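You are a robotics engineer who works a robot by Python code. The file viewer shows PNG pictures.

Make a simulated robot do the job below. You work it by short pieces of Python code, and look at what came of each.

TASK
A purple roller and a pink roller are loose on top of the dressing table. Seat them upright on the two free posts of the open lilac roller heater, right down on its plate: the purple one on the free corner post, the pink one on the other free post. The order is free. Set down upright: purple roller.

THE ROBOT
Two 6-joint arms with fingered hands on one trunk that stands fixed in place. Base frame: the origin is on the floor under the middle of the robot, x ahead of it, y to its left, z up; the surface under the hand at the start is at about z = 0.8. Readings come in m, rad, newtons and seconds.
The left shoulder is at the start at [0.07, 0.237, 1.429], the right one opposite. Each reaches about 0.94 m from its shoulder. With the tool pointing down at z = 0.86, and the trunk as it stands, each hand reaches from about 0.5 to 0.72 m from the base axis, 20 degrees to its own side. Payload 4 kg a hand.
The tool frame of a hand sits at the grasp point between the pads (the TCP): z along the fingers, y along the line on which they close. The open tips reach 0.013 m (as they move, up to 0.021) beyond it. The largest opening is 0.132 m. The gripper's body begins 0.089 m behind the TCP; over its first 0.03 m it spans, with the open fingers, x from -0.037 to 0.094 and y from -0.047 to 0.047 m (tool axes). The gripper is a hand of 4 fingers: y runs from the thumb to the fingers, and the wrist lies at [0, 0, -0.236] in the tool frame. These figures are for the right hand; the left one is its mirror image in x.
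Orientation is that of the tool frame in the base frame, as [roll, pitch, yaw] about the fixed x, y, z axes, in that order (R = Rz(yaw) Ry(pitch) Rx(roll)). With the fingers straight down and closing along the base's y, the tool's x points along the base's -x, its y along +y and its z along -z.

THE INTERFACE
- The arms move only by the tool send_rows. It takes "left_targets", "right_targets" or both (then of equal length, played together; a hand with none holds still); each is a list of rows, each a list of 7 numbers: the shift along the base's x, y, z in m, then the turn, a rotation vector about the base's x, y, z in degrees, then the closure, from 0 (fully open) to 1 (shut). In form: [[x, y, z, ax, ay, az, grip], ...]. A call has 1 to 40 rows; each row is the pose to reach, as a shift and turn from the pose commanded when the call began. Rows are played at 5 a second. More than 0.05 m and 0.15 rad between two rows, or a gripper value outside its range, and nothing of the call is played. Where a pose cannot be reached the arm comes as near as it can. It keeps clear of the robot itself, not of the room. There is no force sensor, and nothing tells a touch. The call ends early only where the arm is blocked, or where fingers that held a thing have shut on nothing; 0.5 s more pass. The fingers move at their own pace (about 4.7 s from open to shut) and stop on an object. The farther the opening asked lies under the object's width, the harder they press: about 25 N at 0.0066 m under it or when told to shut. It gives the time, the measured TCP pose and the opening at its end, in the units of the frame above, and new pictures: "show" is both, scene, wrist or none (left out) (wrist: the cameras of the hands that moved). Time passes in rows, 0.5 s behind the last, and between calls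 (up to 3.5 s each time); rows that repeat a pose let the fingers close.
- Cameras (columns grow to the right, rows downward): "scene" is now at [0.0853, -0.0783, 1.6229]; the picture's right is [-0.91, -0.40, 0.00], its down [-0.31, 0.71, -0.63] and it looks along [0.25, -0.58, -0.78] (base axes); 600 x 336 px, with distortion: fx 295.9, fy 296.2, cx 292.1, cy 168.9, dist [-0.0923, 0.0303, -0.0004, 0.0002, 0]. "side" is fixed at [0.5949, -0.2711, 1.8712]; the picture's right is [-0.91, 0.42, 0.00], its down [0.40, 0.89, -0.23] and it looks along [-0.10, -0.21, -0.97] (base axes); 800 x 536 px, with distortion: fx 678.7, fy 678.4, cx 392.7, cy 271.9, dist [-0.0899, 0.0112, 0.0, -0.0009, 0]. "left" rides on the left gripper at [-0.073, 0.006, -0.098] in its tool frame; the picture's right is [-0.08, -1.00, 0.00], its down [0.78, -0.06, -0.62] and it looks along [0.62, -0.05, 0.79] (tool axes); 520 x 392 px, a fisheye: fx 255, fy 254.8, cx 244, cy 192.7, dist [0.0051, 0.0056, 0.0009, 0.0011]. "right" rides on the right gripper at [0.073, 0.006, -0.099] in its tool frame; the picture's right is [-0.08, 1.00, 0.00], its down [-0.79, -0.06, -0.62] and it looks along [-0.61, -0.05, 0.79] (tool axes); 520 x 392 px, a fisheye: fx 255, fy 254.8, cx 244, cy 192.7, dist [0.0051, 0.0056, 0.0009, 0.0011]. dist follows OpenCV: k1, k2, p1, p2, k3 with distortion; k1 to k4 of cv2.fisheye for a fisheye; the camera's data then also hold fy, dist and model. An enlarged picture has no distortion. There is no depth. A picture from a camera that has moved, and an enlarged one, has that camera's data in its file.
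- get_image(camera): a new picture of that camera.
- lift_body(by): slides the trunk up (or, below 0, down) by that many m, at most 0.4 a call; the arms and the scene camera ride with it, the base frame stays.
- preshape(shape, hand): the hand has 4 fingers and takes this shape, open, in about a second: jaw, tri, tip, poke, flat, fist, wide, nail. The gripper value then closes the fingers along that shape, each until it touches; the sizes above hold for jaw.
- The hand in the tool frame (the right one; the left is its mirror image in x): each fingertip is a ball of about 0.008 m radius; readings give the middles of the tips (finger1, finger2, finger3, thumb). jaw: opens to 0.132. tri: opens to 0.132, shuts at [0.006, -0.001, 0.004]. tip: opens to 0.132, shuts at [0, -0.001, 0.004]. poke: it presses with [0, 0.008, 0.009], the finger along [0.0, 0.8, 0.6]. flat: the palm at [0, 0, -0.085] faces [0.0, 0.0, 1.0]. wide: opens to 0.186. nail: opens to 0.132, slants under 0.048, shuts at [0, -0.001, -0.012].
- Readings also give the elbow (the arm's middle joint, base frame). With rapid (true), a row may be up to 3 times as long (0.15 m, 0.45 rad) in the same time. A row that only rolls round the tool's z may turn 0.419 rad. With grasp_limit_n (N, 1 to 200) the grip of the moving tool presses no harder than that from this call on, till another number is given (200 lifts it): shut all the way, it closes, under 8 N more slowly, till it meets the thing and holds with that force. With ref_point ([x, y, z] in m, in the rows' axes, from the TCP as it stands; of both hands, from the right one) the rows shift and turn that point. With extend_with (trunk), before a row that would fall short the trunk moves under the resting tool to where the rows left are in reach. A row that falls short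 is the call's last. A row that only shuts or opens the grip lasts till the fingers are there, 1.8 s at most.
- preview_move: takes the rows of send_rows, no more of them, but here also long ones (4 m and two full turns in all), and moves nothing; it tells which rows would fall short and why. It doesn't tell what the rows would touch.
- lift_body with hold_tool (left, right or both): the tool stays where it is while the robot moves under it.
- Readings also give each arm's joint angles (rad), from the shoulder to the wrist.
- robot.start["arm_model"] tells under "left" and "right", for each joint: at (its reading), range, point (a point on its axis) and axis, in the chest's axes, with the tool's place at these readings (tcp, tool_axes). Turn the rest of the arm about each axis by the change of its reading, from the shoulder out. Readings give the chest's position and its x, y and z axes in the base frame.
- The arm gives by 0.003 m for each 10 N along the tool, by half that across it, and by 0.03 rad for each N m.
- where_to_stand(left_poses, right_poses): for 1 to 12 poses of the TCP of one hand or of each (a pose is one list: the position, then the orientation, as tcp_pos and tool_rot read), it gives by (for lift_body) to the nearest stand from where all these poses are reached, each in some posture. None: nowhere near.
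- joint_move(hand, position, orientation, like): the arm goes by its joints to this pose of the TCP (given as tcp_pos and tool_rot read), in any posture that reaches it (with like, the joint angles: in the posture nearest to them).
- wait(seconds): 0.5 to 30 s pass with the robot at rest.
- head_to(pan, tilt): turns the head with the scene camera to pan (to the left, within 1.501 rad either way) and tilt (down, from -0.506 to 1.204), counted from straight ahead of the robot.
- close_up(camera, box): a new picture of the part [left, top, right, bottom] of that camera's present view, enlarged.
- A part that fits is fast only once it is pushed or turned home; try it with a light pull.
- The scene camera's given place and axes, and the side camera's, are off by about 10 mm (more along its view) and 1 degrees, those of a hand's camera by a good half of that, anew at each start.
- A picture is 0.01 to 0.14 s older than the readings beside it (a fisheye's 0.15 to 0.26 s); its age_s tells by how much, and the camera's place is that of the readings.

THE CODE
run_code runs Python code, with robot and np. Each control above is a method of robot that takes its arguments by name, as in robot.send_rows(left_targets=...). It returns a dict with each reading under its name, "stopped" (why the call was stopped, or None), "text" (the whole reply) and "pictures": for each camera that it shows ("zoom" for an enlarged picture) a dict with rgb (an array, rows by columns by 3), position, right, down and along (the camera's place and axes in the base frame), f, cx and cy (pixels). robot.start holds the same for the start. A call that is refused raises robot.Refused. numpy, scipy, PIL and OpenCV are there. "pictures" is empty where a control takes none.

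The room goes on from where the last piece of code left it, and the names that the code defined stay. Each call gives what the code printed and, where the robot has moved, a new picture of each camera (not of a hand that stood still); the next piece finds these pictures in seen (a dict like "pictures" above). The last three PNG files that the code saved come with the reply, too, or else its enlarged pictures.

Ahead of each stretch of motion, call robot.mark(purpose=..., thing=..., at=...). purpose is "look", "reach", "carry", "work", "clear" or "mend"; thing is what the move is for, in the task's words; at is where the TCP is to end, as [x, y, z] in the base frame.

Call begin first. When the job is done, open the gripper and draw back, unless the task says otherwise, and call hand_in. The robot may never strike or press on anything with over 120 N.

Request:
begin()

```text
The code runs in /workdir/runs/start0.
time: 0.0
left_tcp_pos: [0.6992, 0.2371, 1.0742]
left_tool_rot: [3.141, -0.002, 3.14]
left_grip_width: 0.1318
left_shape: jaw
left_fingertips: [[-0.0229, 0.0739, 0.0047], [-0.0001, 0.0745, 0.0047], [0.0233, 0.0731, 0.0043], [-0.0004, -0.0757, 0.0041]]
left_joint angles: [0.883, 0.0, 0.0, 1.033, 0.0, -1.915, 1.571]
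left_elbow: [0.3702, 0.2379, 1.2253]
right_tcp_pos: [0.6986, -0.2373, 1.1123]
right_tool_rot: [-3.141, 0.0, -3.141]
right_grip_width: 0.1321
right_shape: jaw
right_fingertips: [[0.0233, 0.0738, 0.006], [-0.0003, 0.0742, 0.0054], [-0.0235, 0.0743, 0.0043], [-0.0002, -0.0755, 0.0049]]
right_joint angles: [0.92, 0.0, 0.0, 1.072, 0.0, -1.991, -1.571]
right_elbow: [0.3743, -0.2367, 1.2347]
trunk travel left (down, up): [-0.911, 0.029]
chest position: [0.0007, 0.0001, 1.4286]
chest axes: [[1.0, 0.0, -0.0004], [0.0, 1.0, 0.0], [0.0004, 0.0, 1.0]]
head pan, tilt: [-1.155, 0.888]
at 0 s; pictures: scene, right, left, side
```

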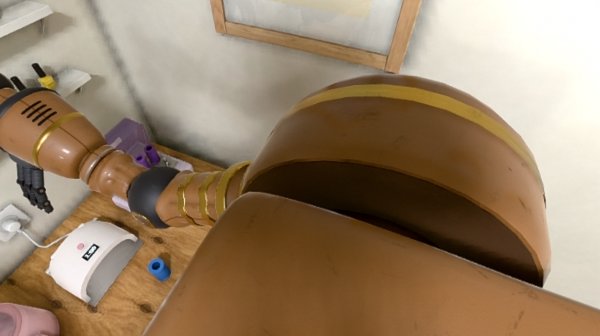

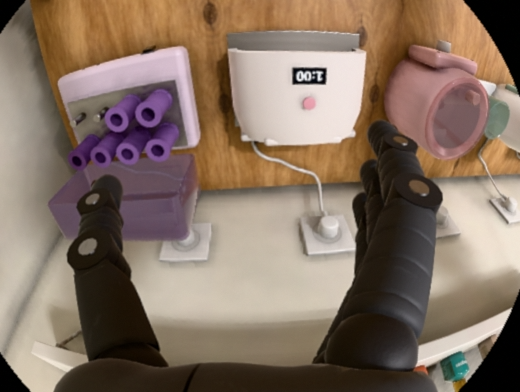

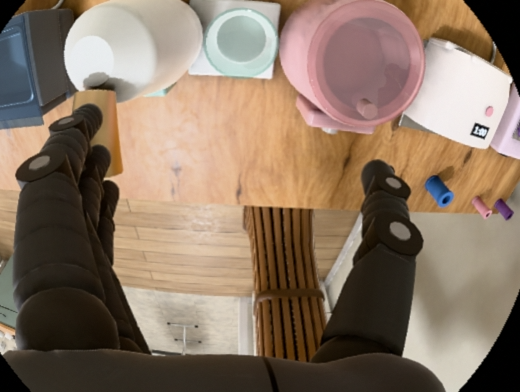

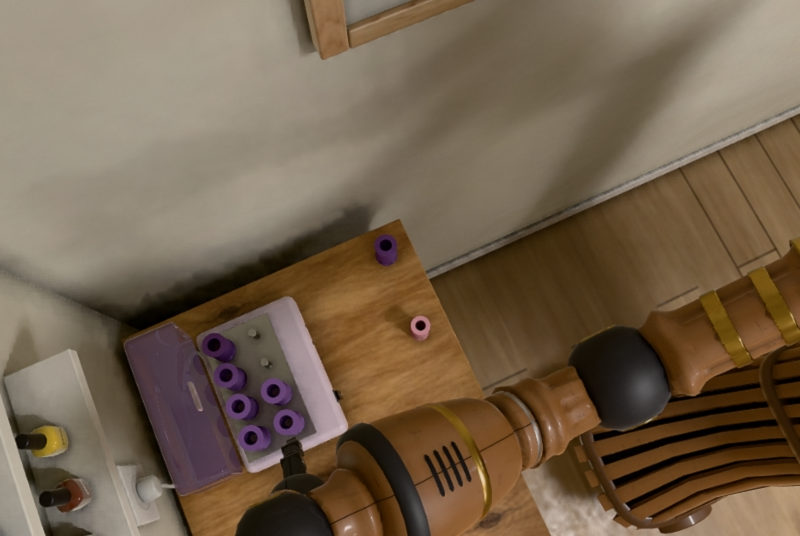

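```python
import numpy as np, cv2
from PIL import Image
print(robot.start.keys())
for k,v in robot.start['pictures'].items():
    print(k,{a:(b if a!='rgb' else b.shape) for a,b in v.items()})
print(robot.start['arm_model'])
z1=robot.close_up(camera='side',box=[180,290,360,470])
z2=robot.close_up(camera='side',box=[340,215,470,355])
for z in (z1,z2):
    print({a:(b if a!='rgb' else b.shape) for a,b in z['pictures']['zoom'].items()})
```

```text
dict_keys(['stopped', 'text', 'time', 'left_tcp_pos', 'left_tool_rot', 'left_grip_width', 'left_shape', 'left_fingertips', 'left_joint angles', 'left_elbow', 'right_tcp_pos', 'right_tool_rot', 'right_grip_width', 'right_shape', 'right_fingertips', 'right_joint angles', 'right_elbow', 'trunk travel left (down, up)', 'chest position', 'chest axes', 'head pan, tilt', 'pictures', 'arm_model'])
scene {'position': array([ 0.0853, -0.0783,  1.6229]), 'right': array([-9.148e-01, -4.039e-01,  4.000e-04]), 'down': array([-0.3136,  0.7098, -0.6307]), 'along': array([ 0.2544, -0.5771, -0.776 ]), 'f': 295.9, 'cx': 292.1, 'cy': 168.9, 'fy': 296.2, 'dist': array([-0.0923,  0.0303, -0.0004,  0.0002,  0.    ]), 'model': 'radial', 'age_s': 0.103, 'rgb': (336, 600, 3)}
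right {'position': array([ 0.6249, -0.232 ,  1.2097]), 'right': array([ 0.0781,  0.997 , -0.0011]), 'down': array([ 0.7853, -0.0608,  0.6161]), 'along': array([ 0.6141, -0.049 , -0.7877]), 'f': 255.0, 'cx': 244.0, 'cy': 192.7, 'fy': 254.8, 'dist': array([0.0051, 0.0056, 0.0009, 0.0011]), 'model': 'fisheye', 'age_s': 0.242, 'rgb': (392, 520, 3)}
left {'position': array([0.7718, 0.2428, 1.1726]), 'right': array([ 7.70e-02, -9.97e-01, -8.00e-04]), 'down': array([-0.7852, -0.0612,  0.6162]), 'along': array([-0.6144, -0.0469, -0.7876]), 'f': 255.0, 'cx': 244.0, 'cy': 192.7, 'fy': 254.8, 'dist': array([0.0051, 0.0056, 0.0009, 0.0011]), 'model': 'fisheye', 'age_s': 0.19, 'rgb': (392, 520, 3)}
side {'position': array([ 0.5949, -0.2711,  1.8712]), 'right': array([-0.9095,  0.4158,  0.    ]), 'down': array([ 0.4046,  0.885 , -0.2306]), 'along': array([-0.0959, -0.2097, -0.9731]), 'f': 678.7, 'cx': 392.7, 'cy': 271.9, 'fy': 678.4, 'dist': array([-0.0899,  0.0112,  0.    , -0.0009,  0.    ]), 'model': 'radial', 'age_s': 0.081, 'rgb': (536, 800, 3)}
{'left': {'at': [0.88244, -0.00017, 0.0, 1.03254, -0.00052, -1.9148, 1.5701], 'range': [[-1.15192, 2.96706], [-0.40143, 2.56563], [0.0, 0.0], [0.03491, 2.51327], [-2.86234, 2.86234], [-2.00713, 2.00713], [-3.00197, 3.00197]], 'point': [[0.0694, 0.1637, 0.0003], [0.0694, 0.2367, 0.0003], [0.1525, 0.2367, -0.068], [0.3661, 0.2366, -0.2031], [0.4796, 0.2366, -0.1957], [0.6982, 0.2366, -0.1172], [0.6983, 0.2366, -0.1722]], 'axis': [[0.0, -1.0, 0.0], [0.635, 0.0, 0.7725], [0.0, 0.0, 0.0], [-0.0002, -1.0, 0.0001], [-0.9413, 0.0001, -0.3377], [0.0, -1.0, -0.0004], [-0.0004, -0.0004, 1.0]], 'slides': [False, False, False, False, False, False, False], 'tcp': [0.6983, 0.2367, -0.3536], 'tool_axes': [[-1.0, 0.0006, -0.0004], [0.0006, 1.0, 0.0004], [0.0004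, 0.0004, -1.0]]}, 'right': {'at': [0.92031, 0.0, 0.0, 1.07181, 0.0, -1.99194, -1.5708], 'range': [[-1.15192, 2.96706], [-0.40143, 2.56563], [0.0, 0.0], [0.03491, 2.51327], [-2.86234, 2.86234], [-2.00713, 2.00713], [-3.00197, 3.00197]], 'point': [[0.0694, -0.1638, 0.0003], [0.0694, -0.2367, 0.0003], [0.155, -0.2368, -0.0648], [0.3736, -0.2368, -0.1917], [0.4862, -0.2368, -0.1755], [0.6981, -0.2368, -0.0805], [0.6981, -0.2368, -0.1355]], 'axis': [[0.0, -1.0, 0.0], [-0.6053, 0.0, -0.796], [0.0, 0.0, 0.0], [-0.0001, -1.0, 0.0], [0.9124, 0.0, 0.4092], [-0.0001, -1.0, 0.0], [0.0004, 0.0, -1.0]], 'slides': [False, False, False, False, False, False, False], 'tcp': [0.6982, -0.2368, -0.3168], 'tool_axes': [[-1.0, 0.0001, -0.0004], [0.0001, 1.0, 0.0], [0.0004, 0.0, -1.0]]}}
{'position': array([ 0.5949, -0.2711,  1.8712]), 'right': array([-0.9095,  0.4158,  0.    ]), 'down': array([ 0.4046,  0.885 , -0.2306]), 'along': array([-0.0959, -0.2097, -0.9731]), 'f': 1990.5, 'cx': 764.6, 'cy': -53.3, 'age_s': 0.081, 'rgb': (538, 800, 3)}
{'position': array([ 0.5949, -0.2711,  1.8712]), 'right': array([-0.9095,  0.4158,  0.    ]), 'down': array([ 0.4046,  0.885 , -0.2306]), 'along': array([-0.0959, -0.2097, -0.9731]), 'f': 2599.4, 'cx': 352.4, 'cy': 218.2, 'age_s': 0.081, 'rgb': (538, 800, 3)}
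at 0 s; pictures: 002_zoom.png, 003_zoom.png
```

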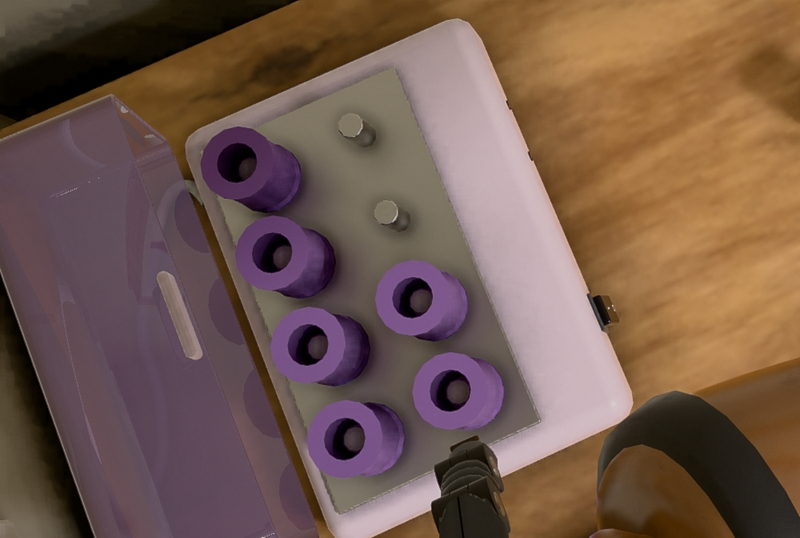

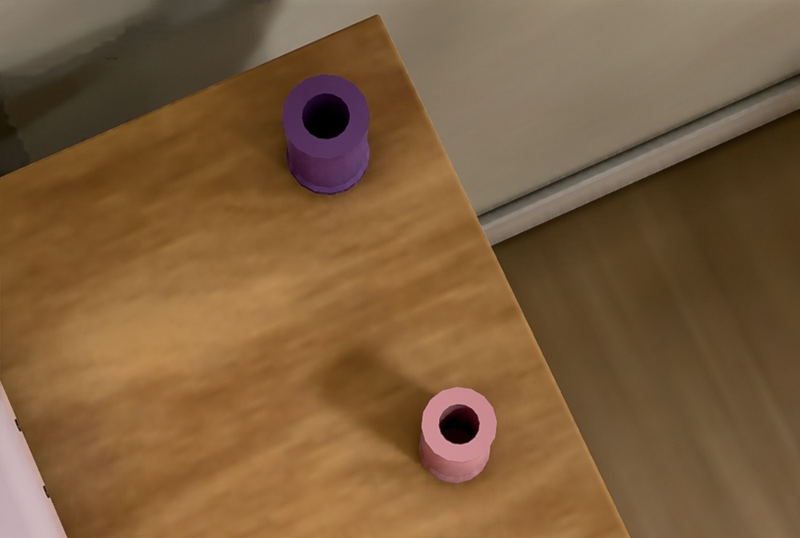

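```python
S1=z1['pictures']['zoom']; S2=z2['pictures']['zoom']
R1=robot.close_up(camera='right',box=[50,40,210,200])['pictures']['zoom']
L1=robot.close_up(camera='left',box=[420,150,520,240])['pictures']['zoom']
H1=robot.close_up(camera='scene',box=[90,100,230,220])['pictures']['zoom']
for z in (R1,L1,H1):
    print({a:(b if a!='rgb' else b.shape) for a,b in z.items()})
```

```text
{'position': array([ 0.6249, -0.232 ,  1.2097]), 'right': array([ 0.0781,  0.997 , -0.0011]), 'down': array([ 0.7853, -0.0608,  0.6161]), 'along': array([ 0.6141, -0.049 , -0.7877]), 'f': 528.9, 'cx': 590.8, 'cy': 483.2, 'age_s': 0.242, 'rgb': (520, 520, 3)}
{'position': array([0.7718, 0.2428, 1.1726]), 'right': array([ 7.70e-02, -9.97e-01, -8.00e-04]), 'down': array([-0.7852, -0.0612,  0.6162]), 'along': array([-0.6144, -0.0469, -0.7876]), 'f': 508.8, 'cx': -418.0, 'cy': 251.8, 'age_s': 0.19, 'rgb': (520, 520, 3)}
{'position': array([ 0.0853, -0.0783,  1.6229]), 'right': array([-9.148e-01, -4.039e-01,  4.000e-04]), 'down': array([-0.3136,  0.7098, -0.6307]), 'along': array([ 0.2544, -0.5771, -0.776 ]), 'f': 784.6, 'cx': 662.5, 'cy': 190.4, 'age_s': 0.103, 'rgb': (332, 600, 3)}
at 0 s; pictures: 004_zoom.png, 005_zoom.png, 006_zoom.png
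```

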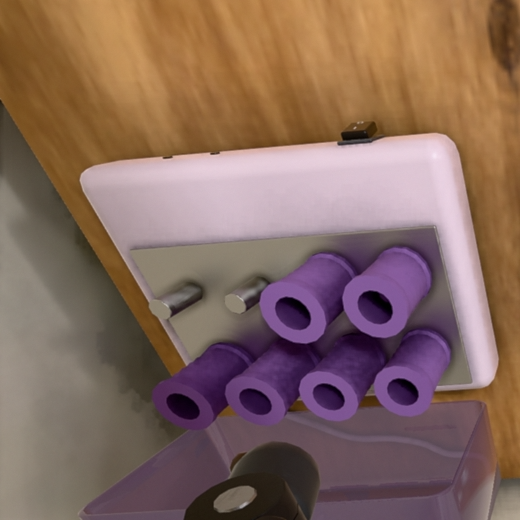

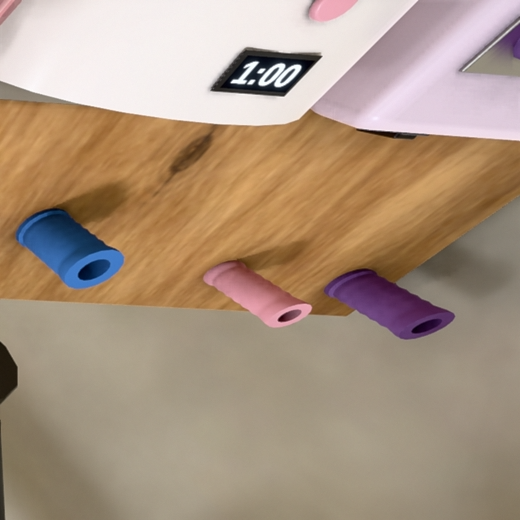

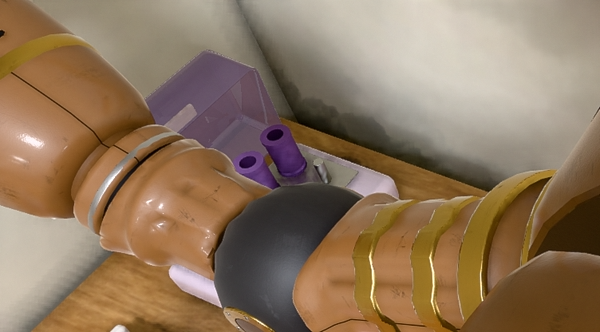

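```python
from scipy.spatial.transform import Rotation as Rot
def ray(p,u,v):
    if 'model' in p and p.get('dist') is not None:
        K=np.array([[p['f'],0,p['cx']],[0,p.get('fy',p['f']),p['cy']],[0,0,1.]])
        pt=np.array([[[u,v]]],float)
        if p['model']=='fisheye': n=cv2.fisheye.undistortPoints(pt,K,np.array(p['dist'],float))[0,0]
        else: n=cv2.undistortPoints(pt,K,np.array(p['dist'],float))[0,0]
    else: n=[(u-p['cx'])/p['f'],(v-p['cy'])/p['f']]
    d=p['right']*n[0]+p['down']*n[1]+p['along']
    return np.array(p['position'],float),d/np.linalg.norm(d)
def proj(p,X):
    X=np.atleast_2d(X)-p['position']
    c=np.stack([X@p['right'],X@p['down'],X@p['along']],1)
    if 'model' in p and p.get('dist') is not None:
        K=np.array([[p['f'],0,p['cx']],[0,p.get('fy',p['f']),p['cy']],[0,0,1.]])
        if p['model']=='fisheye': return cv2.fisheye.projectPoints(c[None],np.zeros(3),np.zeros(3),K,np.array(p['dist'],float))[0][0]
        return cv2.projectPoints(c,np.zeros(3),np.zeros(3),K,np.array(p['dist'],float))[0][:,0]
    return np.stack([c[:,0]/c[:,2]*p['f']+p['cx'],c[:,1]/c[:,2]*p['f']+p['cy']],1)
def tri(*rs):
    A=np.zeros((3,3));b=np.zeros(3)
    for o,d in rs:
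        M=np.eye(3)-np.outer(d,d);A+=M;b+=M@o
    X=np.linalg.solve(A,b)
    return X,[float(np.linalg.norm(np.cross(X-o,d))) for o,d in rs]
def onz(r,z):
    o,d=r;return o+d*(z-o[2])/d[2]
np.set_printoptions(precision=4,suppress=True)
pairs={'post corner top':((351,125),(160,309)),'post2 top':((386,212),(235,303)),
'roller f3':((412,298),(293,313)),'roller f4':((450,391),(375,307)),
'b1':((237,163),(183,406)),'b2':((272,253),(255,400)),'b3':((308,346),(329,396)),'b4':((344,439),(403,390)),
'plate c1':((396,68),(131,249)),'plate c2':((540,422),(436,225))}
for k,(a,b) in pairs.items(): print(k,tri(ray(S1,*a),ray(R1,*b)))
print('purple top',tri(ray(S2,326,116),ray(L1,427,325)))
print('pink top',tri(ray(S2,459,424),ray(L1,290,316)))
print('table corner',tri(ray(S2,379,15),ray(L1,352,316)))
print('b1',tri(ray(S1,237,163),ray(R1,183,406),ray(H1,275,134)))
print('purple bottom',tri(ray(S2,328,153),ray(L1,350,282)))
print('pink bottom',tri(ray(S2,455,448),ray(L1,225,272)))
```

```text
post corner top (array([ 0.7153, -0.4803,  0.9166]), [0.003978795045378771, 0.003978795045378883])
post2 top (array([ 0.7148, -0.4343,  0.9196]), [0.00446521888768113, 0.004465218887681478])
roller f3 (array([ 0.715 , -0.3891,  0.945 ]), [0.005053035630657947, 0.005053035630657985])
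roller f4 (array([ 0.7141, -0.3437,  0.9497]), [0.0056780233490579465, 0.0056780233490581955])
b1 (array([ 0.7672, -0.4828,  0.9359]), [0.005354869430520784, 0.005354869430520894])
b2 (array([ 0.7668, -0.4373,  0.9366]), [0.006116949591984919, 0.006116949591985241])
b3 (array([ 0.7668, -0.3913,  0.9384]), [0.00653961893857706, 0.006539618938577172])
b4 (array([ 0.7674, -0.3472,  0.9365]), [0.007324530589736262, 0.007324530589736161])
plate c1 (array([ 0.6889, -0.504 ,  0.8851]), [0.003145392572099675, 0.0031453925720996345])
plate c2 (array([ 0.6864, -0.3151,  0.9133]), [0.0051087232409752804, 0.00510872324097521])
purple top (array([ 0.4925, -0.5357,  0.8533]), [0.006234038481096834, 0.006234038481096922])
pink top (array([ 0.4963, -0.3986,  0.8556]), [0.0053675711248683325, 0.005367571124868252])
table corner (array([ 0.4482, -0.5828,  0.7962]), [0.007793090730472071, 0.007793090730472012])
b1 (array([ 0.7668, -0.4809,  0.9384]), [0.004840280187376763, 0.00602796835812968, 0.0015252156773165409])
purple bottom (array([ 0.4925, -0.5354,  0.7954]), [0.006374986439253359, 0.006374986439253252])
pink bottom (array([ 0.4969, -0.3976,  0.7978]), [0.006185762545004949, 0.006185762545005004])
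at 0 s; pictures: none, as the robot has not moved
```

```python
P0=robot.start['pictures']
for uv in [(492,246),(800,108)]: print('skirting floor',onz(ray(S2,*uv),0))
for uv in [(478,216),(800,72)]: print('skirting top',onz(ray(S2,*uv),0.08))
print('lid top corner', tri(ray(P0['side'],124,342),ray(H1,209,51)), tri(ray(P0['side'],124,342),ray(P0['right'],49,203)))
def tool_R(az,tilt):
    # az: azimuth of the tool's y (deg); tilt: lean about tool y, wrist toward the camera side
    return Rot.from_euler('z',az-90,degrees=True)*Rot.from_euler('y',-tilt,degrees=True)*Rot.from_matrix(np.diag([-1.,1,-1]))
def pose(p,az,t): return list(map(float,p))+list(map(float,tool_R(az,t).as_euler('xyz')))
print(tool_R(90,20).as_matrix())
for name,ps in {'pink t0':[pose([0.4965,-0.398,0.855],135,0),pose([0.715,-0.434,1.02],135,0),pose([0.715,-0.434,0.94],135,0)],
 'pink t20':[pose([0.4965,-0.398,0.855],110,20),pose([0.715,-0.434,1.02],135,20),pose([0.715,-0.434,0.94],135,20)],
 'purple t0':[pose([0.4925,-0.5355,0.855],90,0),pose([0.715,-0.481,1.02],90,0),pose([0.715,-0.481,0.94],90,0)],
 'purple t20':[pose([0.4925,-0.5355,0.855],60,20),pose([0.715,-0.481,1.02],90,20),pose([0.715,-0.481,0.94],90,20)]}.items():
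    r=robot.where_to_stand(right_poses=ps); print(name,r['text'])
robot.mark(purpose='look',thing='roller heater',at=[0.6986,-0.2373,1.1123])
r=robot.head_to(pan=-0.3,tilt=0.85); print(r['text'])
H2=r['pictures']['scene']
```

```text
skirting floor [ 0.3256 -0.6123  0.    ]
skirting floor [ 0.0711 -0.6122  0.    ]
skirting top [ 0.3368 -0.6216  0.08  ]
skirting top [ 0.0814 -0.6216  0.08  ]
lid top corner (array([ 0.8662, -0.5168,  1.0044]), [0.0010734769792661628, 0.0010734769792661602]) (array([ 0.8418, -0.5386,  0.974 ]), [0.03505415582418012, 0.03505415582418033])
[[-0.9397  0.      0.342 ]
 [ 0.      1.      0.    ]
 [-0.342   0.     -0.9397]]
pink t0 by: None
pink t20 by: -0.2
purple t0 by: None
purple t20 by: -0.2
time: 1.6
left_tcp_pos: [0.6992, 0.2371, 1.0742]
left_tool_rot: [3.141, -0.002, 3.14]
left_grip_width: 0.1318
left_shape: jaw
left_fingertips: [[-0.0229, 0.0739, 0.0047], [-0.0001, 0.0745, 0.0047], [0.0233, 0.0731, 0.0043], [-0.0004, -0.0757, 0.0041]]
left_joint angles: [0.883, 0.0, 0.0, 1.033, 0.0, -1.915, 1.571]
left_elbow: [0.3702, 0.2379, 1.2253]
right_tcp_pos: [0.6987, -0.2374, 1.1122]
right_tool_rot: [-3.141, 0.0, -3.141]
right_grip_width: 0.1321
right_shape: jaw
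right_fingertips: [[0.0233, 0.0738, 0.006], [-0.0003, 0.0742, 0.0054], [-0.0235, 0.0743, 0.0043], [-0.0002, -0.0755, 0.0049]]
right_joint angles: [0.92, 0.0, 0.0, 1.072, 0.0, -1.991, -1.571]
right_elbow: [0.3743, -0.2367, 1.2347]
trunk travel left (down, up): [-0.911, 0.029]
chest position: [0.0007, 0.0001, 1.4286]
chest axes: [[1.0, 0.0, -0.0004], [0.0, 1.0, 0.0], [0.0004, 0.0, 1.0]]
head pan, tilt: [-0.298, 0.848]
at 2 s; pictures: scene, side
```

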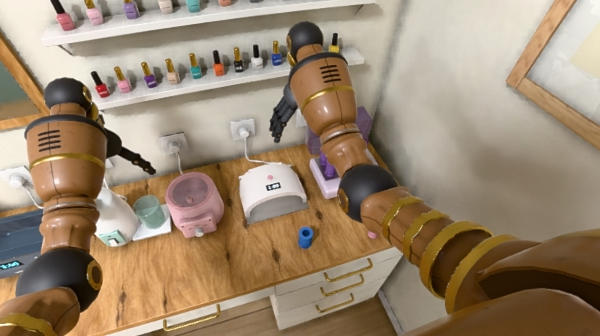

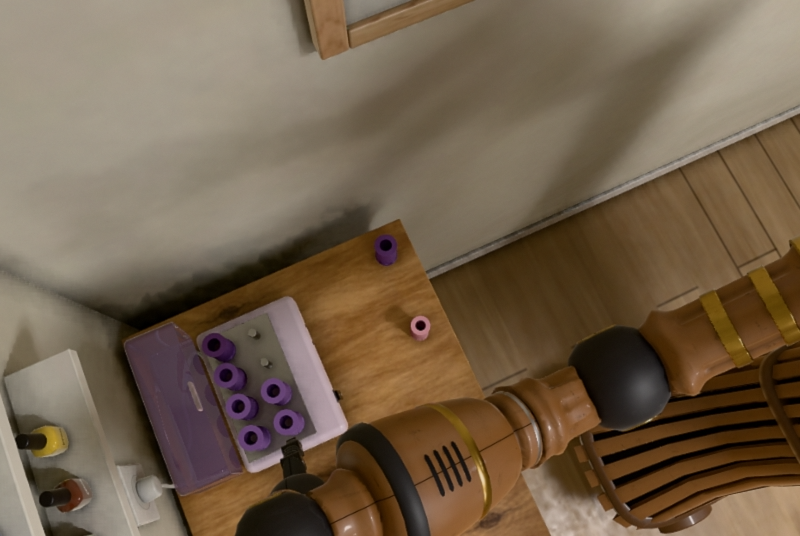

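```python
H3=robot.close_up(camera='scene',box=[70,130,240,260])['pictures']['zoom']
L2=robot.close_up(camera='left',box=[50,0,300,190])['pictures']['zoom']
H4=robot.close_up(camera='scene',box=[230,70,400,260])['pictures']['zoom']
```

```text
at 2 s; pictures: 013_zoom.png, 014_zoom.png, 015_zoom.png
```

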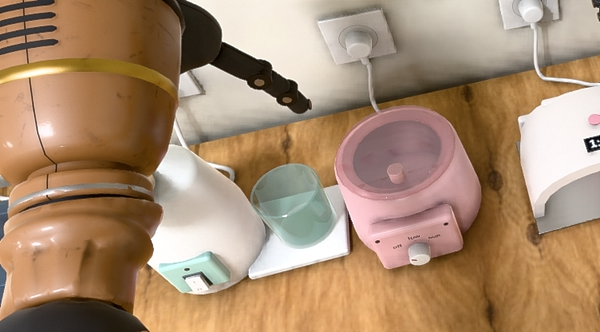

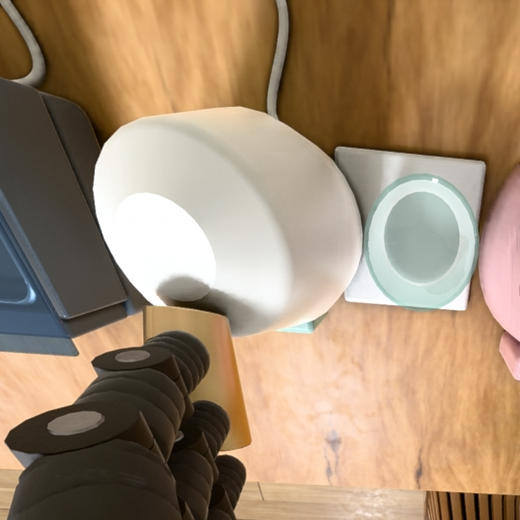

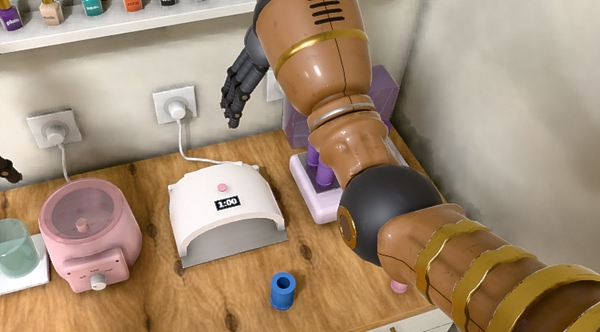

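```python
from scipy.optimize import least_squares
print('glass top',tri(ray(H3,285,190),ray(L2,421,242)))
print('warmer knob',tri(ray(H3,394,170),ray(P0['left'],367,109)))
print('blue top',tri(ray(H4,284,282),ray(L1,94,269)))
AM=robot.start['arm_model']['right']
def fk(q,chest=np.array([0.0007,0.0001,1.4286])):
    T=np.eye(4);pts=[]
    for i in range(7):
        a=np.array(AM['axis'][i]);p=np.array(AM['point'][i])
        pts.append(T[:3,:3]@p+T[:3,3]+chest)
        if np.linalg.norm(a)<.5: continue
        R=Rot.from_rotvec(a/np.linalg.norm(a)*(q[i]-AM['at'][i])).as_matrix()
        M=np.eye(4);M[:3,:3]=R;M[:3,3]=p-R@p;T=T@M
    return T[:3,:3]@np.array(AM['tcp'])+T[:3,3]+chest,T[:3,:3]@np.array(AM['tool_axes']).T,np.array(pts)
idx=[0,1,3,4,5,6]
def ik(p,R,q0=None,dz=0):
    q0=np.array(AM['at'] if q0 is None else q0,float);ch=np.array([0.0007,0.0001,1.4286+dz])
    def f(x):
        q=np.zeros(7);q[idx]=x;P,M,_=fk(q,ch)
        return np.r_[P-p,0.3*(Rot.from_matrix(M)*R.inv()).as_rotvec()]
    rg=np.array(AM['range'])[idx]
    s=least_squares(f,np.clip(q0[idx],rg[:,0]+1e-4,rg[:,1]-1e-4),bounds=(rg[:,0],rg[:,1]))
    q=np.zeros(7);q[idx]=s.x
    return q,np.linalg.norm(s.fun),fk(q,ch)[2]
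cur_p=np.array(r['right_tcp_pos']);cur_R=Rot.from_euler('xyz',r['right_tool_rot'])
def prev(p,R):
    row=list(np.array(p)-cur_p)+list((R*cur_R.inv()).as_rotvec(degrees=True))+[0]
    return robot.preview_move(right_targets=[[float(x) for x in row]])['text']
for nm,p,az,t in [('purple pick',[0.4925,-0.5355,0.855],60,20),('purple pick',[0.4925,-0.5355,0.855],45,25),('purple place',[0.715,-0.481,0.94],90,20),('purple place',[0.715,-0.481,0.94],75,25),('purple place',[0.715,-0.481,0.94],75,30),
   ('pink pick',[0.4965,-0.398,0.855],90,30),('pink place',[0.715,-0.434,0.94],120,25),('pink place',[0.715,-0.434,0.94],130,30),('pink place',[0.715,-0.434,0.94],45,25),('pink place',[0.715,-0.434,0.94],-135,-25)]:
    q,e,pts=ik(np.array(p),tool_R(az,t))
    print(nm,az,t,q.round(2),round(e,4),'elbow',pts[3],'wrist',pts[5]); print('   ',prev(p,tool_R(az,t)))
```

```text
glass top (array([0.7505, 0.2498, 0.8837]), [0.005548333037987358, 0.0055483330379873606])
warmer knob (array([0.7034, 0.1117, 0.9316]), [0.00340279204718782, 0.0034027920471878803])
blue top (array([ 0.5366, -0.1945,  0.8526]), [0.001080450724528887, 0.0010804507245289095])
purple pick 60 20 [-0.05  0.66  0.    1.47  0.49 -1.14 -1.06] 0.0 elbow [ 0.0884 -0.4554  1.1439] wrist [ 0.4225 -0.4951  1.077 ]
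    every row is in reach
right fingertips at the last pose, as now bent (base frame): [[0.512, -0.461, 0.842], [0.531, -0.472, 0.85], [0.55, -0.482, 0.858], [0.456, -0.6, 0.851]]
purple pick 45 25 [-0.05  0.59  0.    1.51  0.27 -1.16 -0.74] 0.0 elbow [ 0.0855 -0.4362  1.13  ] wrist [ 0.4219 -0.4649  1.0692]
    every row is in reach
right fingertips at the last pose, as now bent (base frame): [[0.532, -0.469, 0.84], [0.546, -0.484, 0.85], [0.561, -0.499, 0.86], [0.441, -0.589, 0.851]]
purple place 90 20 [ 0.71  0.4   0.    0.79  0.4  -1.21 -1.87] 0.0 elbow [ 0.3093 -0.3777  1.2003] wrist [ 0.6342 -0.481   1.162 ]
    every row is in reach
right fingertips at the last pose, as now bent (base frame): [[0.695, -0.406, 0.927], [0.717, -0.406, 0.935], [0.738, -0.406, 0.943], [0.716, -0.555, 0.936]]
purple place 75 25 [ 0.61  0.38  0.    0.95  0.29 -1.16 -1.53] 0.0 elbow [ 0.2866 -0.3711  1.1751] wrist [ 0.6185 -0.4552  1.1542]
    every row is in reach
right fingertips at the last pose, as now bent (base frame): [[0.716, -0.404, 0.925], [0.736, -0.409, 0.935], [0.756, -0.415, 0.945], [0.697, -0.553, 0.936]]
purple place 75 30 [ 0.54  0.39  0.    1.04  0.3  -1.09 -1.5 ] 0.0 elbow [ 0.2669 -0.3737  1.1608] wrist [ 0.6009 -0.4504  1.1446]
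    every row is in reach
right fingertips at the last pose, as now bent (base frame): [[0.717, -0.404, 0.924], [0.737, -0.41, 0.935], [0.756, -0.415, 0.947], [0.697, -0.553, 0.936]]
pink pick 90 30 [-0.2   0.49  0.    1.71  0.44 -0.97 -1.49] 0.0 elbow [ 0.0395 -0.4053  1.1127] wrist [ 0.3783 -0.398   1.0596]
    every row is in reach
right fingertips at the last pose, as now bent (base frame): [[0.479, -0.323, 0.839], [0.499, -0.323, 0.85], [0.519, -0.323, 0.862], [0.498, -0.472, 0.851]]
pink place 120 25 [ 0.69  0.41  0.    0.79  0.64 -1.24 -2.44] 0.0 elbow [ 0.3045 -0.3796  1.1965] wrist [ 0.6285 -0.484   1.1542]
    every row is in reach
right fingertips at the last pose, as now bent (base frame): [[0.662, -0.379, 0.925], [0.68, -0.368, 0.935], [0.698, -0.358, 0.945], [0.754, -0.497, 0.936]]
pink place 130 30 [ 0.73  0.44  0.    0.68  0.8  -1.22 -2.71] 0.0 elbow [ 0.3099 -0.3891  1.2083] wrist [ 0.6245 -0.51    1.1446]
    every row is in reach
right fingertips at the last pose, as now bent (base frame): [[0.654, -0.388, 0.924], [0.669, -0.375, 0.935], [0.685, -0.362, 0.947], [0.765, -0.49, 0.936]]
pink place 45 25 [ 0.64  0.22  0.    0.97 -0.1  -1.28 -0.88] 0.0 elbow [ 0.3051 -0.3152  1.1681] wrist [ 0.6444 -0.3634  1.1542]
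    every row is in reach
right fingertips at the last pose, as now bent (base frame): [[0.754, -0.368, 0.925], [0.769, -0.383, 0.935], [0.784, -0.397, 0.945], [0.663, -0.488, 0.936]]
pink place -135 -25 [ 0.95  0.06  0.    0.03 -1.02 -0.67 -3.  ] 0.1549 elbow [ 0.3793 -0.2585  1.2465] wrist [ 0.6462 -0.2794  1.032 ]
    right hand would fall short: row 1 (row 1: joint 6 at its end (1 is at the shoulder); short by 0.109 m and 0.995 rad; another posture of the arm reaches the last pose; with extend_with the robot looks for a place from which the rows are in reach)
right fingertips at the last pose, as now bent (base frame): [[0.679, -0.502, 0.945], [0.664, -0.487, 0.935], [0.649, -0.472, 0.925], [0.769, -0.382, 0.936]]
at 2 s; pictures: scene, side
```

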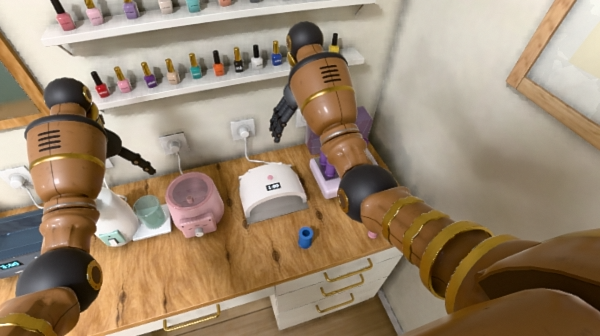

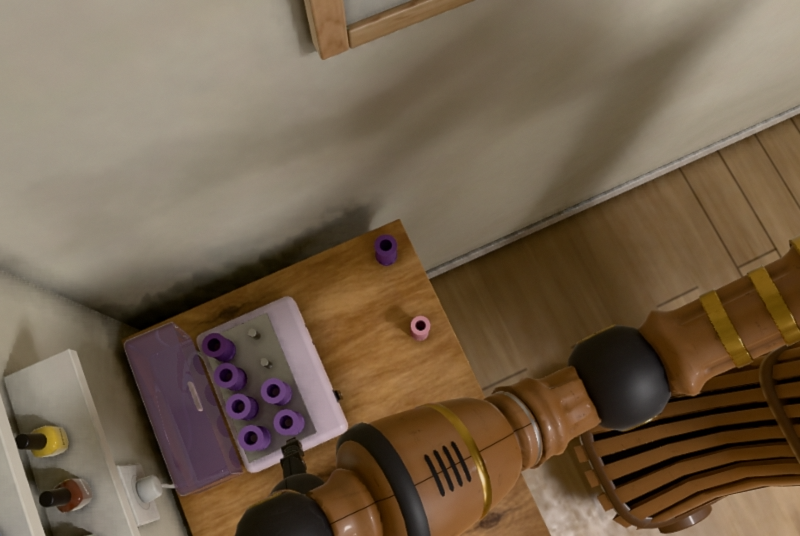

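```python
LOG=[]
state=dict(r)
cmd_p=np.array([0.6989,-0.2367,1.1118]);cmd_R=tool_R(90,0);cmd_g=0.0
cmd_p=np.array(r['right_tcp_pos'],float)
def ease(n):
    t=np.arange(1,n+1)/n;return 0.5-0.5*np.cos(np.pi*t)
def make_rows(ps,Rs,gs):
    return [[float(x) for x in list(p-cmd_p)+list((R*cmd_R.inv()).as_rotvec(degrees=True))+[g]] for p,R,g in zip(ps,Rs,gs)]
def play(ps,Rs,gs,**kw):
    global cmd_p,cmd_R,cmd_g,state
    res=robot.send_rows(right_targets=make_rows(ps,Rs,gs),**kw)
    cmd_p=np.array(ps[-1],float);cmd_R=Rs[-1];cmd_g=gs[-1];state=res;LOG.append(res)
    print('stopped:',res['stopped'],'| t',res['time'])
    print('tcp',res['right_tcp_pos'],'cmd',cmd_p,'rot err',(Rot.from_euler('xyz',res['right_tool_rot'])*cmd_R.inv()).as_rotvec(degrees=True))
    print('width',res['right_grip_width'],'tips',res['right_fingertips'],'q',res['right_joint angles'],'chest',res['chest position'])
    return res
def line(p,R,g,n):
    s=ease(n);p=np.array(p,float);dv=(R*cmd_R.inv()).as_rotvec()
    return [cmd_p+(p-cmd_p)*a for a in s],[Rot.from_rotvec(dv*a)*cmd_R for a in s],[float(cmd_g+(g-cmd_g)*min(1,1.25*(i+1)/n)) for i in range(n)]
pre=[0.494,-0.400,0.905]
robot.mark(purpose='reach',thing='pink roller',at=pre)
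res=robot.preshape(shape='tip',hand='right');print(res['right_fingertips'],res['right_grip_width'])
path=line(pre,tool_R(120,22),0.55,16)
print(robot.preview_move(right_targets=make_rows(*path))['text'])
res=play(*path)
```

```text
[[0.0224, 0.1005, -0.011], [-0.0003, 0.0742, 0.0054], [-0.0224, 0.1012, -0.0107], [-0.0005, -0.0754, 0.0034]] 0.1322
every row is in reach
right fingertips at the last pose, as now bent (base frame): [[0.421, -0.325, 0.906], [0.459, -0.334, 0.9], [0.458, -0.303, 0.923], [0.533, -0.464, 0.901]]
stopped: None | t 6.2
tcp [0.4939, -0.3985, 0.9032] cmd [ 0.494 -0.4    0.905] rot err [-0.0264 -0.0172  0.2161]
width 0.0591 tips [[0.0233, 0.1022, -0.011], [0.0001, 0.0365, 0.0045], [-0.0232, 0.1017, -0.0109], [-0.0004, -0.0388, 0.0045]] q [-0.094, 0.649, 0.0, 1.709, 0.817, -1.241, -2.04] chest [0.0008, 0.0002, 1.4286]
at 6 s; pictures: scene, right, side
```

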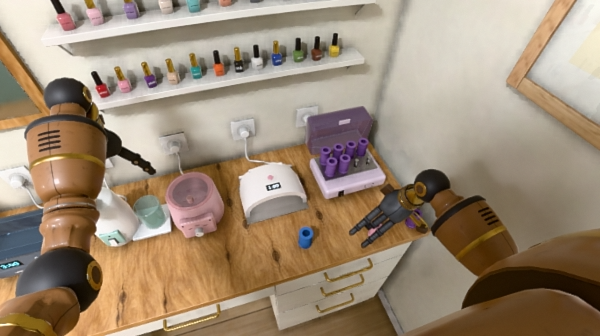

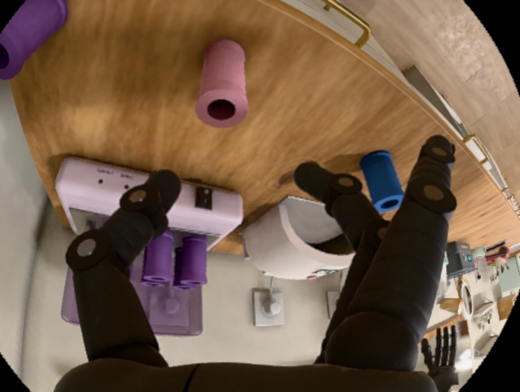

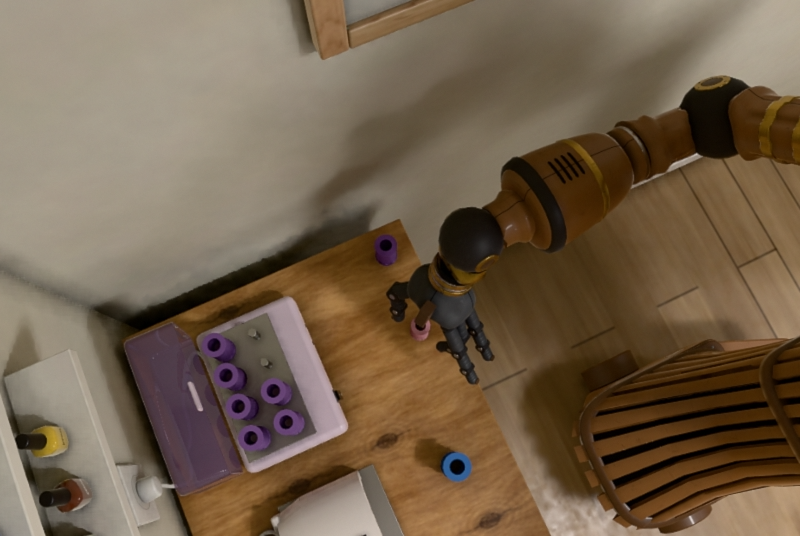

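```python
A0=dict(seen); stA=state
def zoom(cam,box): return robot.close_up(camera=cam,box=box)['pictures']['zoom']
RA1=zoom('right',[135,25,345,225])
HA1=zoom('scene',[300,130,400,200])
SA1=zoom('side',[370,250,510,400])
print({a:(b if a!='rgb' else b.shape) for a,b in A0['right'].items()})
print(stA['right_tool_rot'])
```

```text
{'position': array([ 0.3989, -0.4474,  0.968 ]), 'right': array([-0.4382,  0.8984,  0.0291]), 'down': array([0.4595, 0.1961, 0.8663]), 'along': array([ 0.7726,  0.393 , -0.4986]), 'f': 255.0, 'cx': 244.0, 'cy': 192.7, 'fy': 254.8, 'dist': array([0.0051, 0.0056, 0.0009, 0.0011]), 'model': 'fisheye', 'age_s': 0.225, 'rgb': (392, 520, 3)}
[-3.141, 0.384, -2.614]
at 6 s; pictures: 031_zoom.png, 032_zoom.png, 033_zoom.png
```

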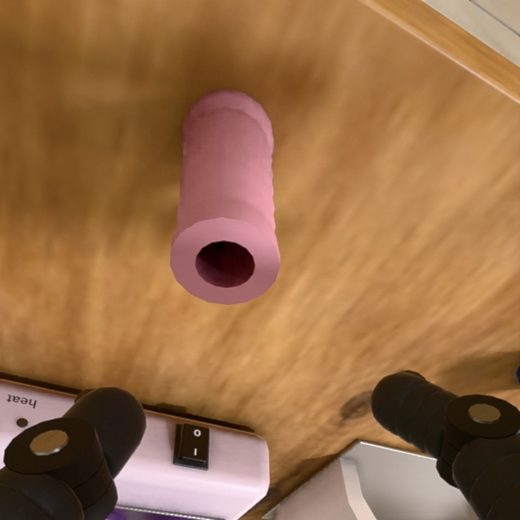

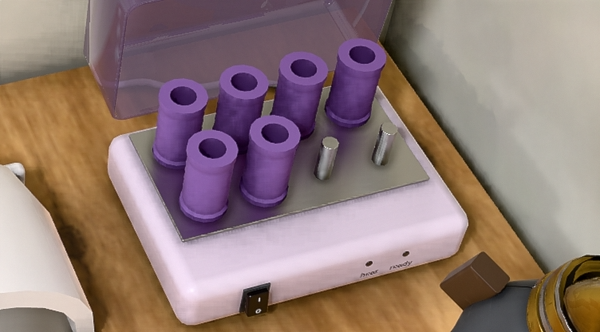

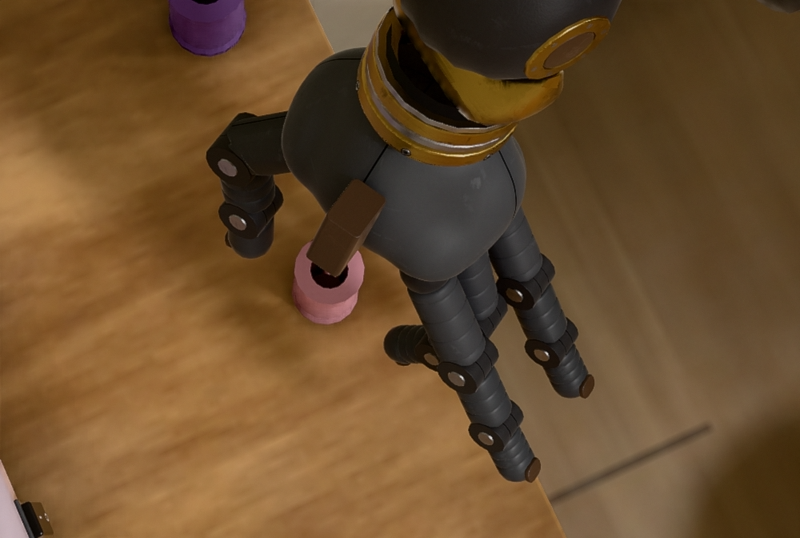

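```python
RA2=zoom('right',[50,145,250,345])
RA3=zoom('right',[180,30,270,135])
RA4=zoom('right',[235,130,465,340])
```

```text
at 6 s; pictures: 034_zoom.png, 035_zoom.png, 036_zoom.png
```

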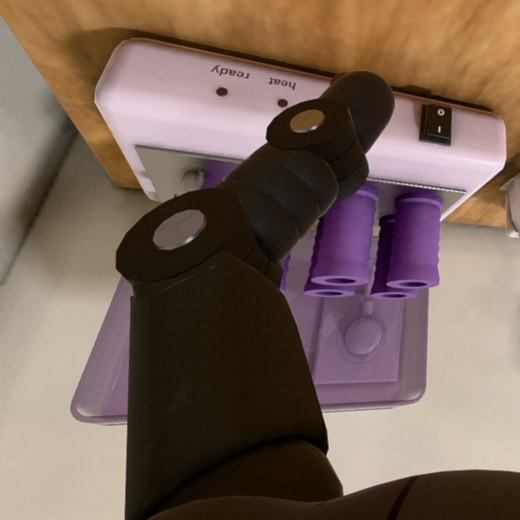

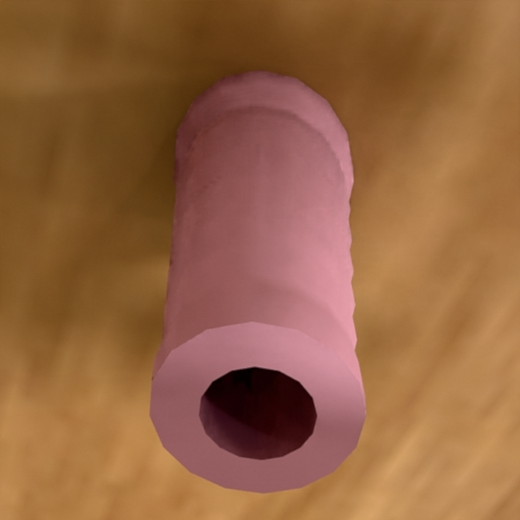

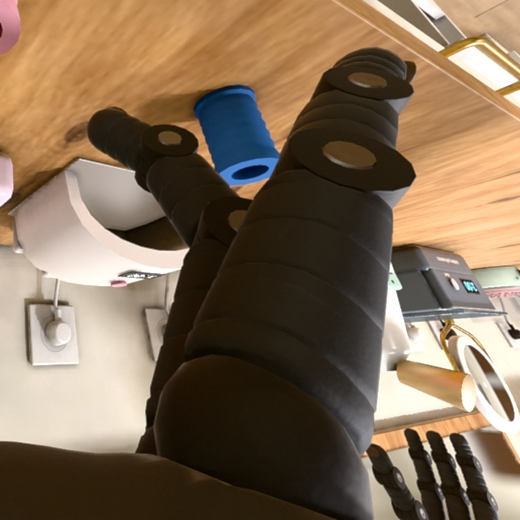

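```python
RA5=zoom('right',[135,155,195,215]);RA6=zoom('right',[280,145,340,205])
def tipsW(st):
    R=Rot.from_euler('xyz',st['right_tool_rot']);return R.apply(np.array(st['right_fingertips']))+np.array(st['right_tcp_pos'])
def gam(im,g=0.55): return (255*(im/255.)**g).astype(np.uint8)
def sph(p,c,rad,n=60):
    d=c-p['position'];L=np.linalg.norm(d);d/=L;a=np.cross(d,[0,0,1.]);a/=np.linalg.norm(a);b=np.cross(d,a)
    t=np.linspace(0,2*np.pi,n);rr=rad*np.sqrt(1-rad**2/L**2)
    return c-d*rad**2/L+rr*(np.outer(np.cos(t),a)+np.outer(np.sin(t),b))
def draw(im,p,X,col=(0,255,0)):
    uv=proj(p,X);cv2.polylines(im,[(uv*16).astype(np.int32)],False,col,1,cv2.LINE_AA,4)
ims=[]
for p in (RA5,RA6):
    im=gam(p['rgb']).copy()
    for c in tipsW(stA): draw(im,p,sph(p,c,0.008))
    ims.append(im)
Image.fromarray(np.hstack(ims)).save('tips.png')
```

```text
at 6 s; pictures: tips.png
```

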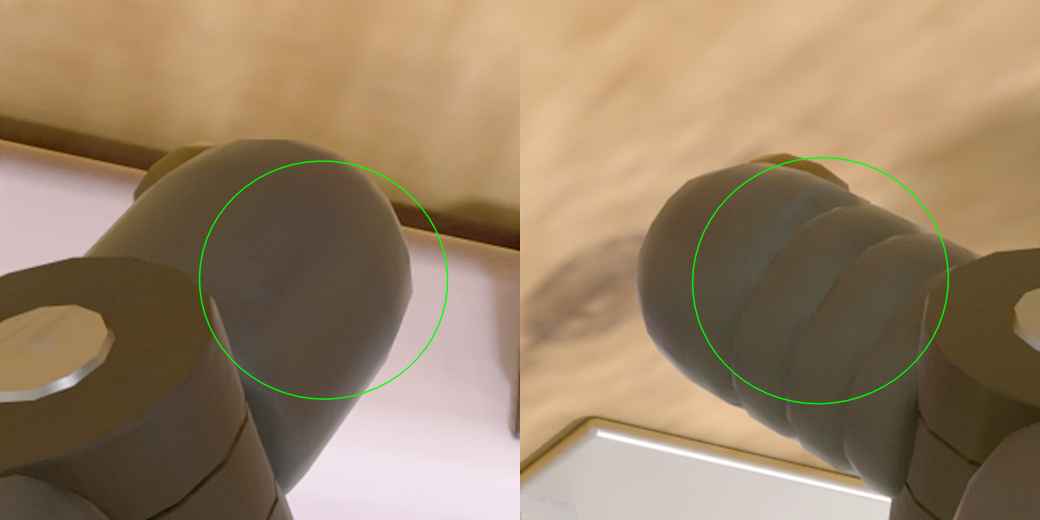

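```python
SA0=A0['side']
obs=[] # (cam name, picture, point name, u, v, sigma px)
def add(pt,*l):
    for c,p,u,v in l: obs.append((c,p,pt,u,v,max(1.0,p['f']/1300)))
add('p1',('side',S1,351,125),('right',R1,160,309),('scene',HA1,389,129),('scene',H1,318,162))
add('p2',('side',S1,386,212),('right',R1,235,303),('scene',HA1,329.5,143))
add('f3',('side',S1,412,298),('right',R1,293,313),('scene',HA1,275,133),('right',RA2,340,281))
add('f4',('side',S1,450,391),('right',R1,375,307),('scene',HA1,212.5,148),('right',RA2,413,284))
add('b1',('side',S1,237,163),('right',R1,183,406),('scene',HA1,362,54),('scene',H1,275,134))
add('b2',('side',S1,272,253),('right',R1,255,400),('scene',HA1,303,68),('scene',H1,248,161))
add('b3',('side',S1,308,346),('right',R1,329,396),('scene',HA1,244,81),('right',RA2,329,293))
add('b4',('side',S1,344,439),('right',R1,403,390),('scene',HA1,183.5,95),('right',RA2,394,296))
add('c1',('side',S1,396,68),('right',R1,131,249),('scene',HA1,430,178),('right',RA2,135,146))
add('c2',('side',S1,540,422),('right',R1,436,225),('scene',HA1,183,241),('right',RA2,466,191))
add('ready',('scene',HA1,405.5,254),('right',RA2,221.5,92),('right',R1,168,157),('side',S1,510,104))
add('heat',('scene',HA1,368.5,264),('right',RA2,282.5,103),('right',R1,215,153),('side',S1,531,155))
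add('pink',('side',S2,459,424),('left',L1,290,316),('right',RA3,258,412))
add('purple',('side',S2,326,116),('left',L1,427,325))
add('blue',('scene',H4,284,282),('left',L1,94,269),('right',RA4,250,172),('side',SA0,458,466))
add('corner',('side',S2,379,15),('left',L1,352,316))
def nomtips(st):
    w=st['right_grip_width'];R=Rot.from_euler('xyz',st['right_tool_rot'])
    return R.apply([[0,w/2+0.008,0.005],[0,-w/2-0.0096,0.0038]])+np.array(st['right_tcp_pos'])
known=[('right',RA6,nomtips(stA)[0],245,283,8),('right',RA5,nomtips(stA)[1],272,279,8),
       ('side',SA1,nomtips(stA)[0],405,345,2.5),('side',SA1,nomtips(stA)[1],250,234,2.5),('side',SA1,tipsW(stA)[0],577,378,3),('side',SA1,tipsW(stA)[2],519,462,3)]
def corr(p,c):
    M=np.stack([p['right'],p['down'],p['along']],1);U,_,Vt=np.linalg.svd(M);M=U@Vt
    M2=M@Rot.from_rotvec(c[3:]).as_matrix();q={k:v for k,v in p.items()}
    q.update(position=p['position']+M@c[:3],right=M2[:,0],down=M2[:,1],along=M2[:,2]);return q
cams=['side','scene','right','left']
def BA(verbose=True):
    global CAL,PT
    names=sorted({o[2] for o in obs});X0=[tri(*[ray(o[1],o[3],o[4]) for o in obs if o[2]==n])[0] for n in names]
    def f(x):
        C={c:x[6*i:6*i+6] for i,c in enumerate(cams)};X=dict(zip(names,x[24:].reshape(-1,3)));rs=[]
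        for c,p,n,u,v,s in obs: rs+=list((proj(corr(p,C[c]),X[n])[0]-[u,v])/s)
        for c,p,P,u,v,s in known: rs+=list((proj(corr(p,C[c]),P)[0]-[u,v])/s)
        for c in cams:
            k=1 if c in('side','scene') else .6
            rs+=list(C[c]/(k*np.array([.007,.007,.012,.012,.012,.012])))
        zs=np.array([X[n][2] for n in('f3','f4','b1','b2','b3','b4')]);rs+=list((zs-zs.mean())/.0005)
        rs+=[(X['p1'][2]-X['p2'][2])/.0003,(X['c1'][2]-X['c2'][2])/.0005]
        return np.array(rs)
    s=least_squares(f,np.r_[np.zeros(24),np.ravel(X0)],loss='soft_l1',x_scale=0.005)
    sd=np.sqrt(np.diag(np.linalg.inv(s.jac.T@s.jac)))
    CAL={c:s.x[6*i:6*i+6] for i,c in enumerate(cams)};PT=dict(zip(names,s.x[24:].reshape(-1,3)))
    if verbose:
        for i,c in enumerate(cams): print(c,CAL[c],sd[6*i:6*i+6])
        for i,n in enumerate(names): print(n,PT[n],sd[24+3*i:27+3*i])
        e=s.fun[:2*(len(obs)+len(known))].reshape(-1,2);print('rms',np.sqrt((e**2).mean()))
        for o,ee in zip(obs+known,e):
            if np.abs(ee).max()>1.5: print('  big',o[0],o[2],ee)
BA()
```

```text
side [ 0.0037 -0.0065 -0.0022  0.0084 -0.0052  0.0018] [0.0059 0.0062 0.0028 0.0063 0.0059 0.0035]
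scene [-0.002  -0.0002  0.0043 -0.004   0.0163  0.0066] [0.0045 0.0053 0.0017 0.0055 0.0043 0.0016]
right [ 0.0033 -0.0004 -0.0012 -0.0026  0.0027  0.0053] [0.0007 0.0008 0.0011 0.0036 0.0036 0.0015]
left [ 0.0037  0.0081 -0.0021 -0.0079 -0.0052  0.0064] [0.0045 0.0055 0.0061 0.0115 0.0059 0.0066]
b1 [ 0.7732 -0.501   0.9127] [0.0009 0.0012 0.0013]
b2 [ 0.7732 -0.4533  0.9126] [0.0009 0.0011 0.0013]
b3 [ 0.7739 -0.4054  0.9124] [0.0008 0.001  0.0013]
b4 [ 0.7739 -0.3578  0.9125] [0.0008 0.001  0.0013]
blue [ 0.5249 -0.1998  0.8607] [0.0011 0.0013 0.0011]
c1 [ 0.6917 -0.5278  0.8508] [0.001  0.001  0.0011]
c2 [ 0.6935 -0.3299  0.8508] [0.0009 0.0009 0.0011]
corner [ 0.4372 -0.5949  0.8023] [0.0015 0.0019 0.003 ]
f3 [ 0.7203 -0.4054  0.9124] [0.0007 0.0009 0.0012]
f4 [ 0.7205 -0.3576  0.9124] [0.0007 0.0008 0.0012]
heat [ 0.6466 -0.4586  0.8315] [0.001  0.0008 0.001 ]
p1 [ 0.7193 -0.5008  0.8869] [0.001  0.0011 0.0015]
p2 [ 0.7197 -0.4531  0.8869] [0.0009 0.001  0.0015]
pink [ 0.4861 -0.4109  0.8597] [0.001  0.0006 0.0013]
purple [ 0.4821 -0.5475  0.8592] [0.0011 0.0014 0.0023]
ready [ 0.6463 -0.4884  0.8317] [0.001  0.0009 0.001 ]
rms 0.4528775237586346
  big scene c1 [-0.8243  1.6317]
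at 6 s; pictures: none, as the robot has not moved
```

```python
def C(cam,p): return corr(p,CAL[cam])
def dist_on(cam,p,a,b,z): return np.linalg.norm(onz(ray(C(cam,p),*a),z)-onz(ray(C(cam,p),*b),z))
print('pink OD',dist_on('right',RA3,(150,412),(366,412),.8597),dist_on('right',RA3,(253,322),(263,492),.8597),'ID',dist_on('right',RA3,(199,413),(317,413),.8597))
print('purple OD',dist_on('side',S2,(282,116),(369,116),.8597),'ID',dist_on('side',S2,(302,116),(350,116),.8597))
print('f3 OD',dist_on('side',S1,(375,298),(450,298),.9124),'post',dist_on('side',S1,(374,212),(398,212),.887))
for uv in [(478,216),(800,72)]: print('skirting top',onz(ray(C('side',S2),*uv),0.08))
for uv in [(492,246),(800,108)]: print('skirting floor',onz(ray(C('side',S2),*uv),0))
RA=Rot.from_euler('xyz',stA['right_tool_rot']);pA=np.array(stA['right_tcp_pos'])
def tl(X): return RA.inv().apply(X-pA)
def onx(r_,x):
    o=tl(r_[0]);d=RA.inv().apply(r_[1]);return o+d*(x-o[0])/d[0]
print('finger rivet1',onx(ray(C('right',RA1),484,413),0.009),onx(ray(C('side',SA1),432,358),-0.009))
print('finger rivet2',onx(ray(C('right',RA4),243,219),0.010))
print('thumb rivet1',onx(ray(C('right',RA1),50,442),0.0105),onx(ray(C('side',SA1),237,222),-0.0105))
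print('thumb rivet2',onx(ray(C('right',RA2),180,229),0.0115),onx(ray(C('side',SA1),227,167),-0.0115))
print('finger knuckle edge',onx(ray(C('right',RA4),143,138),0.009),onx(ray(C('right',RA4),198,143),0.009))
print('thumb knuckle edge',onx(ray(C('right',RA2),267,133),0.0105),onx(ray(C('right',RA2),347,112),0.0105))
print('lid corners',tri(ray(C('side',SA0),124,342),ray(C('right',RA2),73,417),ray(C('scene',H1),209,51)), tri(ray(C('side',SA0),179,494),ray(C('right',RA2),424,401)))
```

```text
pink OD 0.029857174173963243 0.02967828675037282 ID 0.01632861996582325
purple OD 0.03533467404996043 ID 0.019494949574973382
f3 OD 0.03586089507288444 post 0.011901441979737998
skirting top [ 0.3326 -0.6443  0.08  ]
skirting top [ 0.0763 -0.6441  0.08  ]
skirting floor [ 0.3215 -0.6357  0.    ]
skirting floor [ 0.0662 -0.6354  0.    ]
finger rivet1 [ 0.009   0.0495 -0.0139] [-0.009   0.0503 -0.0145]
finger rivet2 [ 0.01    0.0545 -0.0464]
thumb rivet1 [ 0.0105 -0.0442 -0.0156] [-0.0105 -0.0437 -0.0176]
thumb rivet2 [ 0.0115 -0.0571 -0.0474] [-0.0115 -0.0562 -0.0496]
finger knuckle edge [ 0.009   0.0421 -0.0131] [ 0.009   0.0564 -0.0172]
thumb knuckle edge [ 0.0105 -0.0527 -0.0193] [ 0.0105 -0.0352 -0.0133]
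lid corners (array([ 0.8708, -0.5429,  0.9817]), [0.0038192610793133493, 0.008418585856056041, 0.004788834897441858]) (array([ 0.8659, -0.313 ,  0.9883]), [0.011712869015714026, 0.011712869015713908])
at 6 s; pictures: none, as the robot has not moved
```

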